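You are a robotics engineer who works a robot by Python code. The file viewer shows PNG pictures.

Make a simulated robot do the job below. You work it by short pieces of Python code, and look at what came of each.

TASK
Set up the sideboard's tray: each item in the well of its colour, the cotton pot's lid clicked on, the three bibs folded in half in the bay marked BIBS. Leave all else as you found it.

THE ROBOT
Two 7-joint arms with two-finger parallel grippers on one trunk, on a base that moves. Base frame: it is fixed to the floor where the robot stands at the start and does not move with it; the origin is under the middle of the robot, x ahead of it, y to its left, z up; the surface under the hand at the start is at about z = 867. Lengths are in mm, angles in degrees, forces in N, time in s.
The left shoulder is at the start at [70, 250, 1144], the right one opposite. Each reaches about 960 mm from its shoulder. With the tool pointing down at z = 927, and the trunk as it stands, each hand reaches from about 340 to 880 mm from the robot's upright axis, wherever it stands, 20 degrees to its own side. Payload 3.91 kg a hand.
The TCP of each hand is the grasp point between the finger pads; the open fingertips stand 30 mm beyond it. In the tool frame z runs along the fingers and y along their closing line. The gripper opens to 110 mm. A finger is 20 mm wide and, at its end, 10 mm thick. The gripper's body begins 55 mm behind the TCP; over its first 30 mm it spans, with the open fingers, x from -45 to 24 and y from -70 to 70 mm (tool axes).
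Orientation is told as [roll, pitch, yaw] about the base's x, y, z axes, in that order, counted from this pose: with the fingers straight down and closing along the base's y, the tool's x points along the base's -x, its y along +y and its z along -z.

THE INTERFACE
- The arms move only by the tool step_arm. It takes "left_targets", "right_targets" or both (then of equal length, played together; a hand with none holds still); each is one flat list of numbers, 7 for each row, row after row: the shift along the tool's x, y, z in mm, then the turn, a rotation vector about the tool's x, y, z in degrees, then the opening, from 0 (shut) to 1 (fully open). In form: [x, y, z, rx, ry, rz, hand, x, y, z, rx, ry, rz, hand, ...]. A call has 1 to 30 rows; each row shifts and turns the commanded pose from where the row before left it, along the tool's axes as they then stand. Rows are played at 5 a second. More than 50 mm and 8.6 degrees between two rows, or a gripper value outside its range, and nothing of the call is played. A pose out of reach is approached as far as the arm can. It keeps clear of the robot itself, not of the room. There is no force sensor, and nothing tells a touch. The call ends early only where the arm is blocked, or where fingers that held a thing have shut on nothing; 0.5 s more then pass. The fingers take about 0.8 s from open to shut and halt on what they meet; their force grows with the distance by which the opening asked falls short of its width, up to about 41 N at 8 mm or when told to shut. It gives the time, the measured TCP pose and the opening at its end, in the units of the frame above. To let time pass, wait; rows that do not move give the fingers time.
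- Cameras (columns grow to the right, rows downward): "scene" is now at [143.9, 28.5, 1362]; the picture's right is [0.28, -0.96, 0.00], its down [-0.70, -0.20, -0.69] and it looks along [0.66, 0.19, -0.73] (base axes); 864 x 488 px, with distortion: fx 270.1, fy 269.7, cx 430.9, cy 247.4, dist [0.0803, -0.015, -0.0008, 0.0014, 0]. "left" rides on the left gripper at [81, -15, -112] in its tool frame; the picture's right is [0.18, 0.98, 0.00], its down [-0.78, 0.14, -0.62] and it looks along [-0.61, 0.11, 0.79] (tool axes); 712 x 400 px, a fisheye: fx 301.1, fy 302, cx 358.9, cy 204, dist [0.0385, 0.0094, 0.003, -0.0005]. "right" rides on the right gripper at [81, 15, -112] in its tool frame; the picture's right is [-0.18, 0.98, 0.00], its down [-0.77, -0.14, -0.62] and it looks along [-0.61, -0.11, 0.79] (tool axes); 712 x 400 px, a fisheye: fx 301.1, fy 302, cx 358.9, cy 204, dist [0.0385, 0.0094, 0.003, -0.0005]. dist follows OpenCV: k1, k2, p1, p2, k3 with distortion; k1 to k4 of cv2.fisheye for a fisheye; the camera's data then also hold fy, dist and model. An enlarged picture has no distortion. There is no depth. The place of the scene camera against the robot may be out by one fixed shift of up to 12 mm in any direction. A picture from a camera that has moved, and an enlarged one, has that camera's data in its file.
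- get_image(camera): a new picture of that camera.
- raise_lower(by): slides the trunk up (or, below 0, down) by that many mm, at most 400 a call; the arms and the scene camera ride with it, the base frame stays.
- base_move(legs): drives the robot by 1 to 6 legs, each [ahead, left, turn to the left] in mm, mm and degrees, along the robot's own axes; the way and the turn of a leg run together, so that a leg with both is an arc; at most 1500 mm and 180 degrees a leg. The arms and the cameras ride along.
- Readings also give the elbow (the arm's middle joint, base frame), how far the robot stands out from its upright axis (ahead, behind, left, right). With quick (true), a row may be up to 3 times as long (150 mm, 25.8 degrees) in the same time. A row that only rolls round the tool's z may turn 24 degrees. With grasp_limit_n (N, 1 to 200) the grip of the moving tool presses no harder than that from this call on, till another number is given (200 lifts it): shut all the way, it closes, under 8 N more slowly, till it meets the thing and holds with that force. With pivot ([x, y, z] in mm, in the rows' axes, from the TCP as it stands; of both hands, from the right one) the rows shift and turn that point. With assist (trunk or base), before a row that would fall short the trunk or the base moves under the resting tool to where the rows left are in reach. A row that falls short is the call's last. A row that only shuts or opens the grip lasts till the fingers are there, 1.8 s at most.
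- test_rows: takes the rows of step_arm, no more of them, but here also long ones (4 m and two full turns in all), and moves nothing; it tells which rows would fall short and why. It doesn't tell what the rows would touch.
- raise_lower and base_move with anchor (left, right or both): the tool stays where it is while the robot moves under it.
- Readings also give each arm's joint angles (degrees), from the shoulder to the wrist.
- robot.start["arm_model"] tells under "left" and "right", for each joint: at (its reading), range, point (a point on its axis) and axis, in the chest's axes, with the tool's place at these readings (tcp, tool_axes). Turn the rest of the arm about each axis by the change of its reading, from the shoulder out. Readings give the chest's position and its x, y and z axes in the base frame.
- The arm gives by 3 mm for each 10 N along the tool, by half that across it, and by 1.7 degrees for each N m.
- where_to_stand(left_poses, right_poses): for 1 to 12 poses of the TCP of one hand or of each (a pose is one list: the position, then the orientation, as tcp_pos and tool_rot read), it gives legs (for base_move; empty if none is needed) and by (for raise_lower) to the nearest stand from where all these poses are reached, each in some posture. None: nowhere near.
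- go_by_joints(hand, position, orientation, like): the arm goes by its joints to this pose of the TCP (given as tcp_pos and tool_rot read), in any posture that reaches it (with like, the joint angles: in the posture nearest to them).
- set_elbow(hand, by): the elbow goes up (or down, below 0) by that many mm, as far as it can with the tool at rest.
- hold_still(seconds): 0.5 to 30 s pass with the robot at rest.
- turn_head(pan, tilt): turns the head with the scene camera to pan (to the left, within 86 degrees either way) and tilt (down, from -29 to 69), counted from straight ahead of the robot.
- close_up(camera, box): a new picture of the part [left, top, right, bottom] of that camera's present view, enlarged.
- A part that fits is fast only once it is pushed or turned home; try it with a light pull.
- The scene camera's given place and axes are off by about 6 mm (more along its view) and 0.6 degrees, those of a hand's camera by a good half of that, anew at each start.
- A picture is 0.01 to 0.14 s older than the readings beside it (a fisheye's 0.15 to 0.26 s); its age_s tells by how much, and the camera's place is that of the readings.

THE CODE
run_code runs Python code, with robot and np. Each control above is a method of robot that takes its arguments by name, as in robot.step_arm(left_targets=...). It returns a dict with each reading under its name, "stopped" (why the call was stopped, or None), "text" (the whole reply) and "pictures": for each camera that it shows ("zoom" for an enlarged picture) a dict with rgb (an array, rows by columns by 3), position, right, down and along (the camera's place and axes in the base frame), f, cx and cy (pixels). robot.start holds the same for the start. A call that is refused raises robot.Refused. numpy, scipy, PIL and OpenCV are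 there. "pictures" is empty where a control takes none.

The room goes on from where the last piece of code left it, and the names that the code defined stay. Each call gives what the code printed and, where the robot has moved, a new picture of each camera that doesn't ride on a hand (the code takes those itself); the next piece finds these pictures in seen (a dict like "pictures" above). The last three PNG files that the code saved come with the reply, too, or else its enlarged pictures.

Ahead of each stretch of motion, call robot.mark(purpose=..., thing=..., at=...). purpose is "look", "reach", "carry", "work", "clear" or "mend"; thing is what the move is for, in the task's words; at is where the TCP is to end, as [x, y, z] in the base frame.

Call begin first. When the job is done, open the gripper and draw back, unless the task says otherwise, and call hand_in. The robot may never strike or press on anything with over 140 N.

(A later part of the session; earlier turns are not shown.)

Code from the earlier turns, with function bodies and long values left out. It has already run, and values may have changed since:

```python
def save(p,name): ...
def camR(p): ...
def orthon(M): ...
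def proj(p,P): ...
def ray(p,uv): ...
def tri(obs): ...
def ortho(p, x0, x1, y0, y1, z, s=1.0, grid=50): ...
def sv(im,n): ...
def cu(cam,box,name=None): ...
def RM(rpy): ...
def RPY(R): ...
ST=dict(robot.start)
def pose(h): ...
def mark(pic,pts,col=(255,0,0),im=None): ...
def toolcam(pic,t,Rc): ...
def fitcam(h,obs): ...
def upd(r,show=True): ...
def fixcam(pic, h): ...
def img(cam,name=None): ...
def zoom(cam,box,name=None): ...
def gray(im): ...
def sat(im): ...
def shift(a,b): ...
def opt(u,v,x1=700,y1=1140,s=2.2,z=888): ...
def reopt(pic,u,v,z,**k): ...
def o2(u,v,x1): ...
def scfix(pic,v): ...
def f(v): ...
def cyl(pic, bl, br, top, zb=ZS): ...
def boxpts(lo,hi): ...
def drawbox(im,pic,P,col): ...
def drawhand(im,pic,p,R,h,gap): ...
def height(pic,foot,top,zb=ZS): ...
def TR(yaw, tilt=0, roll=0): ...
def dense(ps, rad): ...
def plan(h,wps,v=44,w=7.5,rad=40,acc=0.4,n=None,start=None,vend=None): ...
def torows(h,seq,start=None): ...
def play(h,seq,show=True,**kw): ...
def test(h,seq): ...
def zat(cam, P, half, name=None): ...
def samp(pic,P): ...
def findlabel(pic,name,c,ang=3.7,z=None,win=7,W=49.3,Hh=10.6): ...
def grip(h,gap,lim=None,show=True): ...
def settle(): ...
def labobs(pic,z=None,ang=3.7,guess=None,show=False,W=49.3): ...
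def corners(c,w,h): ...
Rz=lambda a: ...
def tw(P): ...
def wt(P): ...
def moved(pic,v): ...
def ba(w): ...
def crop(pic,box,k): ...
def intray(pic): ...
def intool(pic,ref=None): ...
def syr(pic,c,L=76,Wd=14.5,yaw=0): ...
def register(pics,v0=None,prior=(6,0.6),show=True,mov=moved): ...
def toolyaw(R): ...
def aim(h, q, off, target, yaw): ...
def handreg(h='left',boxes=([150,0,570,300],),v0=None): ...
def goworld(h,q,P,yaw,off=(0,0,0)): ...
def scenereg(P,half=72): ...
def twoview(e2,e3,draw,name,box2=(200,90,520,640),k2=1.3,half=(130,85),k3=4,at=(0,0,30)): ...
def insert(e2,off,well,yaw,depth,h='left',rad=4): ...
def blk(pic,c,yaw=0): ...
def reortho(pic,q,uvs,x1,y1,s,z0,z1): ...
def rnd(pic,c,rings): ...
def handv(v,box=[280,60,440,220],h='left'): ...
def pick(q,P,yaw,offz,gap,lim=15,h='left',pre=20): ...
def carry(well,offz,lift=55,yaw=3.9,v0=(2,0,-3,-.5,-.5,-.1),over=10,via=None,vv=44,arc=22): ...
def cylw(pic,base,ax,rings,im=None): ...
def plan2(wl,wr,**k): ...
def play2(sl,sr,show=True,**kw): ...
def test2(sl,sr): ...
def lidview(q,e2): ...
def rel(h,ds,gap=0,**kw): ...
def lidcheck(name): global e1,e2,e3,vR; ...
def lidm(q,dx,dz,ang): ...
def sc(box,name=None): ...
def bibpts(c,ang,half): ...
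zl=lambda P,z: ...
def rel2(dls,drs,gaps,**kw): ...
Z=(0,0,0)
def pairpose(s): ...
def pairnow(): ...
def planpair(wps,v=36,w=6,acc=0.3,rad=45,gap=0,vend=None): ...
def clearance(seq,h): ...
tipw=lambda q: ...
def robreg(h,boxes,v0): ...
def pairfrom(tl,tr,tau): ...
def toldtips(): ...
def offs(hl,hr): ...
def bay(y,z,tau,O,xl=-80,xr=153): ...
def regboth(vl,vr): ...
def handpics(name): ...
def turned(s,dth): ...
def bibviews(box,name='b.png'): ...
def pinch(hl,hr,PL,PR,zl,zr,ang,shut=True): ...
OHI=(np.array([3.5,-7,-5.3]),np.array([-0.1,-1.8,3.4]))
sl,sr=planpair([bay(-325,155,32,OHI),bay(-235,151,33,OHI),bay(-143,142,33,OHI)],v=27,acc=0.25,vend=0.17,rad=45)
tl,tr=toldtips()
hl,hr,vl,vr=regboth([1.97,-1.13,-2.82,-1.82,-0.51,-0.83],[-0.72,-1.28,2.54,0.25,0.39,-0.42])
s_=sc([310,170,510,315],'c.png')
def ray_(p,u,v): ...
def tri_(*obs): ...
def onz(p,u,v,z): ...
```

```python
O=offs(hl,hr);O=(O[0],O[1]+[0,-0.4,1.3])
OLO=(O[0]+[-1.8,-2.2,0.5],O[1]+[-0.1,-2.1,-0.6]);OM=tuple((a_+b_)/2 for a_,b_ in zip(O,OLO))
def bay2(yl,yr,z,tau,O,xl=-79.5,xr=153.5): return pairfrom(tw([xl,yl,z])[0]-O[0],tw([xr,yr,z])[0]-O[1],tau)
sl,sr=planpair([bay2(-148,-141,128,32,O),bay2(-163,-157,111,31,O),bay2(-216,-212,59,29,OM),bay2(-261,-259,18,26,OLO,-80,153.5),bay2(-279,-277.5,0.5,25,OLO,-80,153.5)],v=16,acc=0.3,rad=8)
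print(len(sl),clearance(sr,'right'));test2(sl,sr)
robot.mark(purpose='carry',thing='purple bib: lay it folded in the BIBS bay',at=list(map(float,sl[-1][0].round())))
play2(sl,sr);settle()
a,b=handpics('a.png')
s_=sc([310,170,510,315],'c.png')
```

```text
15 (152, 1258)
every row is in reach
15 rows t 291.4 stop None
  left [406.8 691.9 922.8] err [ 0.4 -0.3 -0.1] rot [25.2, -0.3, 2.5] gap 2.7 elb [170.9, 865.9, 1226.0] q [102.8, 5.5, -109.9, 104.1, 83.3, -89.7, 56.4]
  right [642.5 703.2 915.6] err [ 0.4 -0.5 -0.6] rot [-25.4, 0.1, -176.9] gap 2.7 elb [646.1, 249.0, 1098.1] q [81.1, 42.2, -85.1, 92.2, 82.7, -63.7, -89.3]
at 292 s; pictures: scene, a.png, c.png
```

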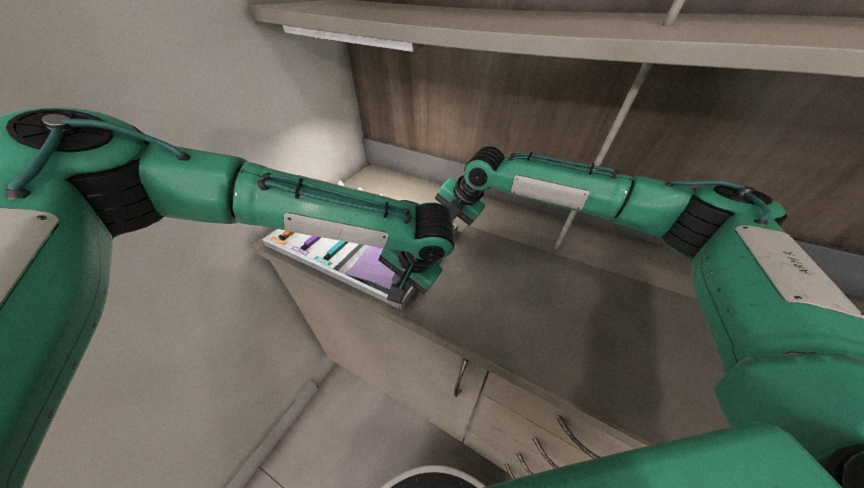

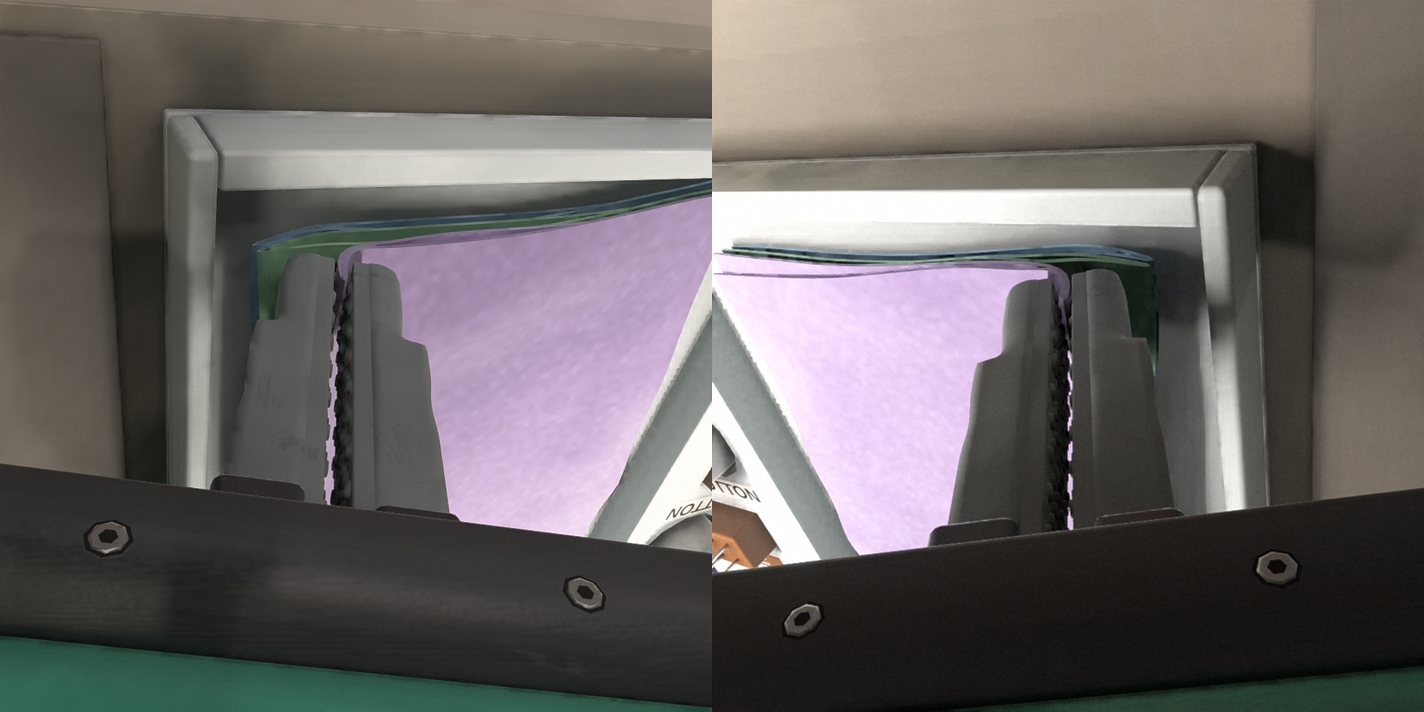

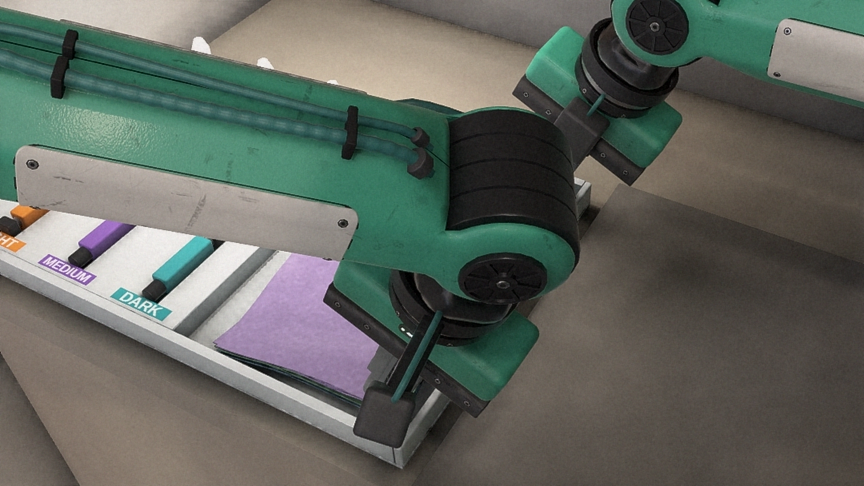

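```python
robot.mark(purpose='clear',thing='purple bib',at=[365,630,1010])
r=rel2([Z],[Z],[14])
s1=pairnow();ax=-(pose('left')[1][:,2]+pose('right')[1][:,2])/2;ax/=np.linalg.norm(ax);s1[:3]+=42*ax
sl,sr=planpair([s1,[465,575,980,60,0,119,3]],v=30,rad=25,gap=14)
n=len(sl);gs=[14 if i<3 else 14+(100-14)*(i-2)/(n-3) for i in range(n)]
sl=[(p,R,g) for (p,R,_),g in zip(sl,gs)];sr=[(p,R,g) for (p,R,_),g in zip(sr,gs)]
print(n,clearance(sr,'right'));t_=robot.test_rows(left_targets=torows('left',sl),right_targets=torows('right',sr))['text'];print(t_)
if 'every row' in t_:
    play2(sl,sr);upd(robot.hold_still(seconds=1.0),False)
    s_=sc([245,150,485,320],'c.png')
```

```text
t 292.5 stopped: None
  left [406.7, 692.5, 923.2] [25.2, -0.2, 2.5] gap 13.6 elb [171.0, 866.0, 1227.0] q [102.8, 5.5, -109.9, 104.1, 83.4, -89.7, 56.3]
  right [642.7, 703.6, 915.6] [-25.4, 0.0, -177.5] gap 13.9 elb [646.1, 249.0, 1098.1] q [81.1, 42.1, -85.1, 92.2, 82.6, -63.7, -88.7]
11 (76, 1245)
every row is in reach
11 rows t 295.3 stop None
  left [ 362.5  634.6 1012.9] err [ 0.6  0.1 -0.1] rot [-0.2, 0.0, -29.9] gap 100.0 elb [113.1, 910.1, 1227.8] q [102.9, 16.1, -93.1, 112.2, 101.6, -85.7, 21.6]
  right [ 568.4  515.3 1007.9] err [ 0.3 -0.2  0.9] rot [0.3, 0.2, 150.4] gap 100.3 elb [644.0, 154.0, 1165.0] q [95.1, 56.1, -86.8, 117.4, 95.8, -95.5, -44.8]
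at 296 s; pictures: scene, c.png
```

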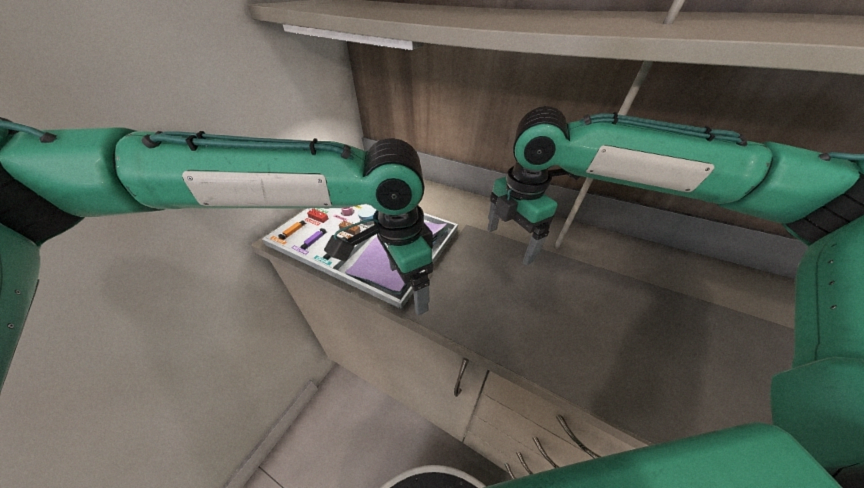

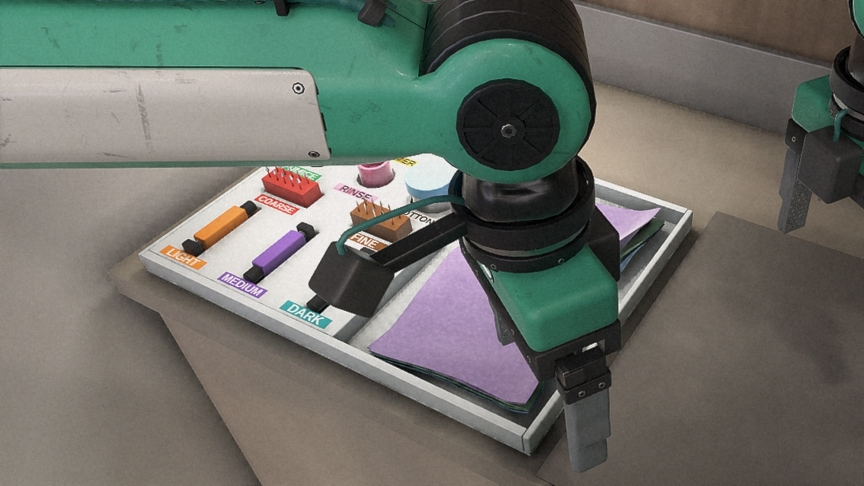

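```python
a=robot.get_image(camera='left')['pictures']['left'];b=robot.get_image(camera='right')['pictures']['right']
sv(np.vstack([a['rgb'],b['rgb']]),'a.png')
s_=sc([335,195,465,315],'c.png')
```

```text
at 296 s; pictures: a.png, c.png
```

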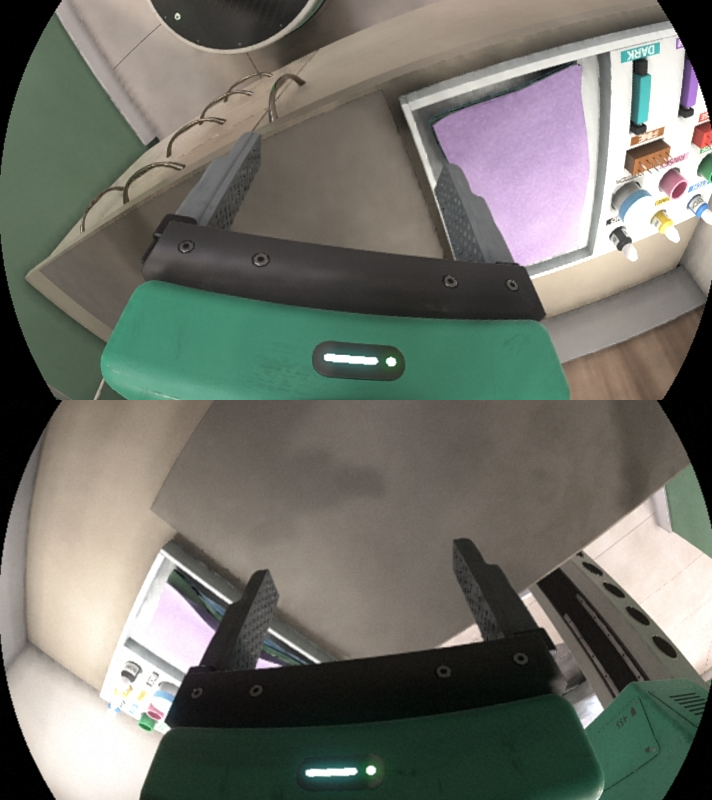

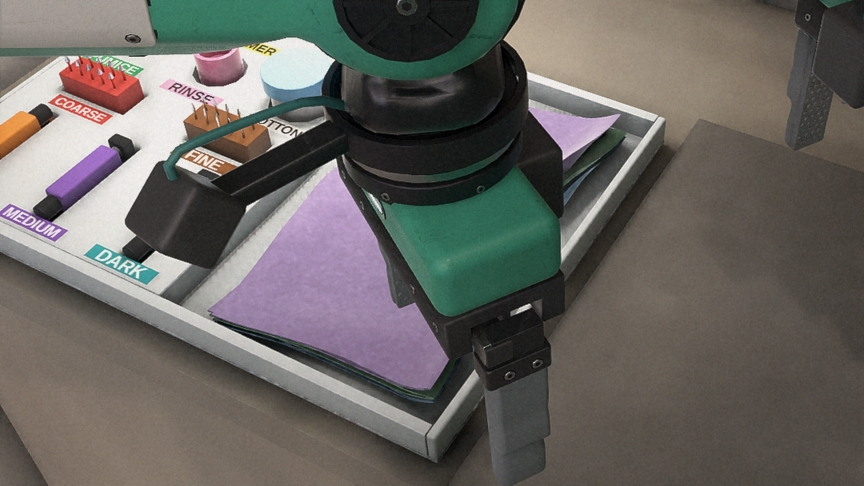

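```python
p1=zoom('left',[390,20,640,290],'a.png')
p2=zoom('left',[590,100,712,275],'b.png')
p3=zoom('right',[90,130,330,340],'c.png')
```

```text
at 296 s; pictures: a.png, b.png, c.png
```

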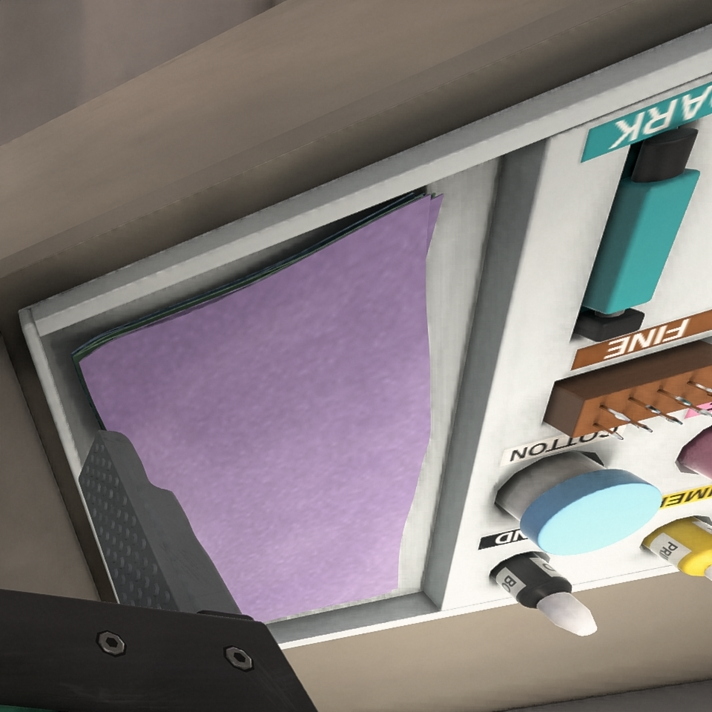

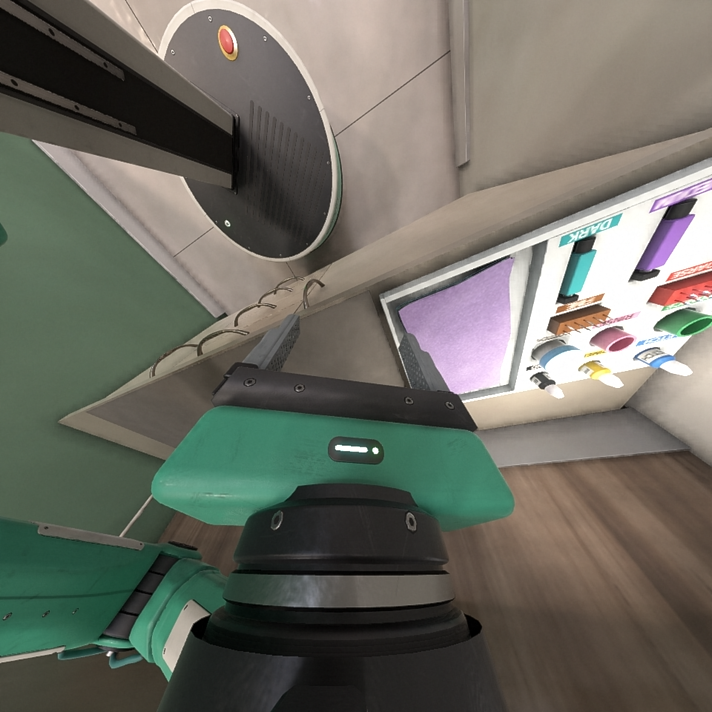

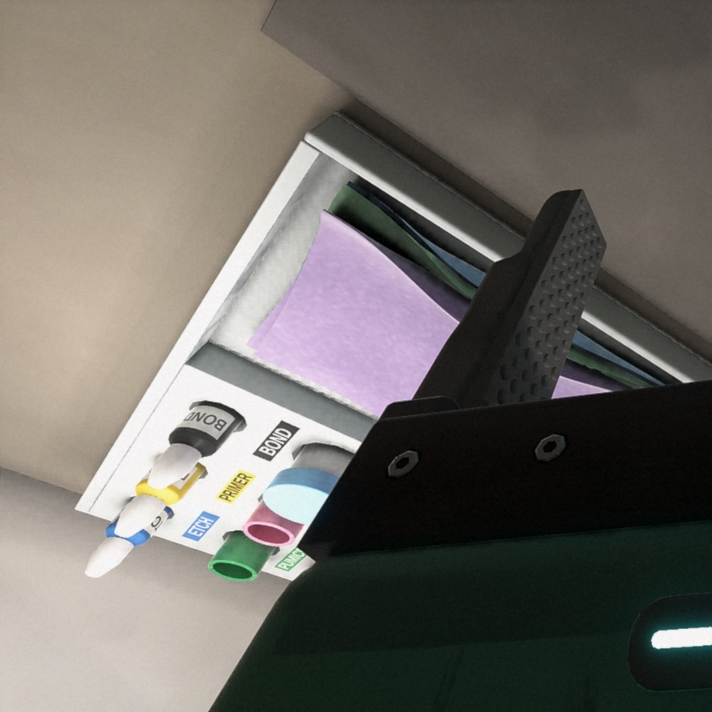

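Request:
hand_in()

```text
Handed in.
```

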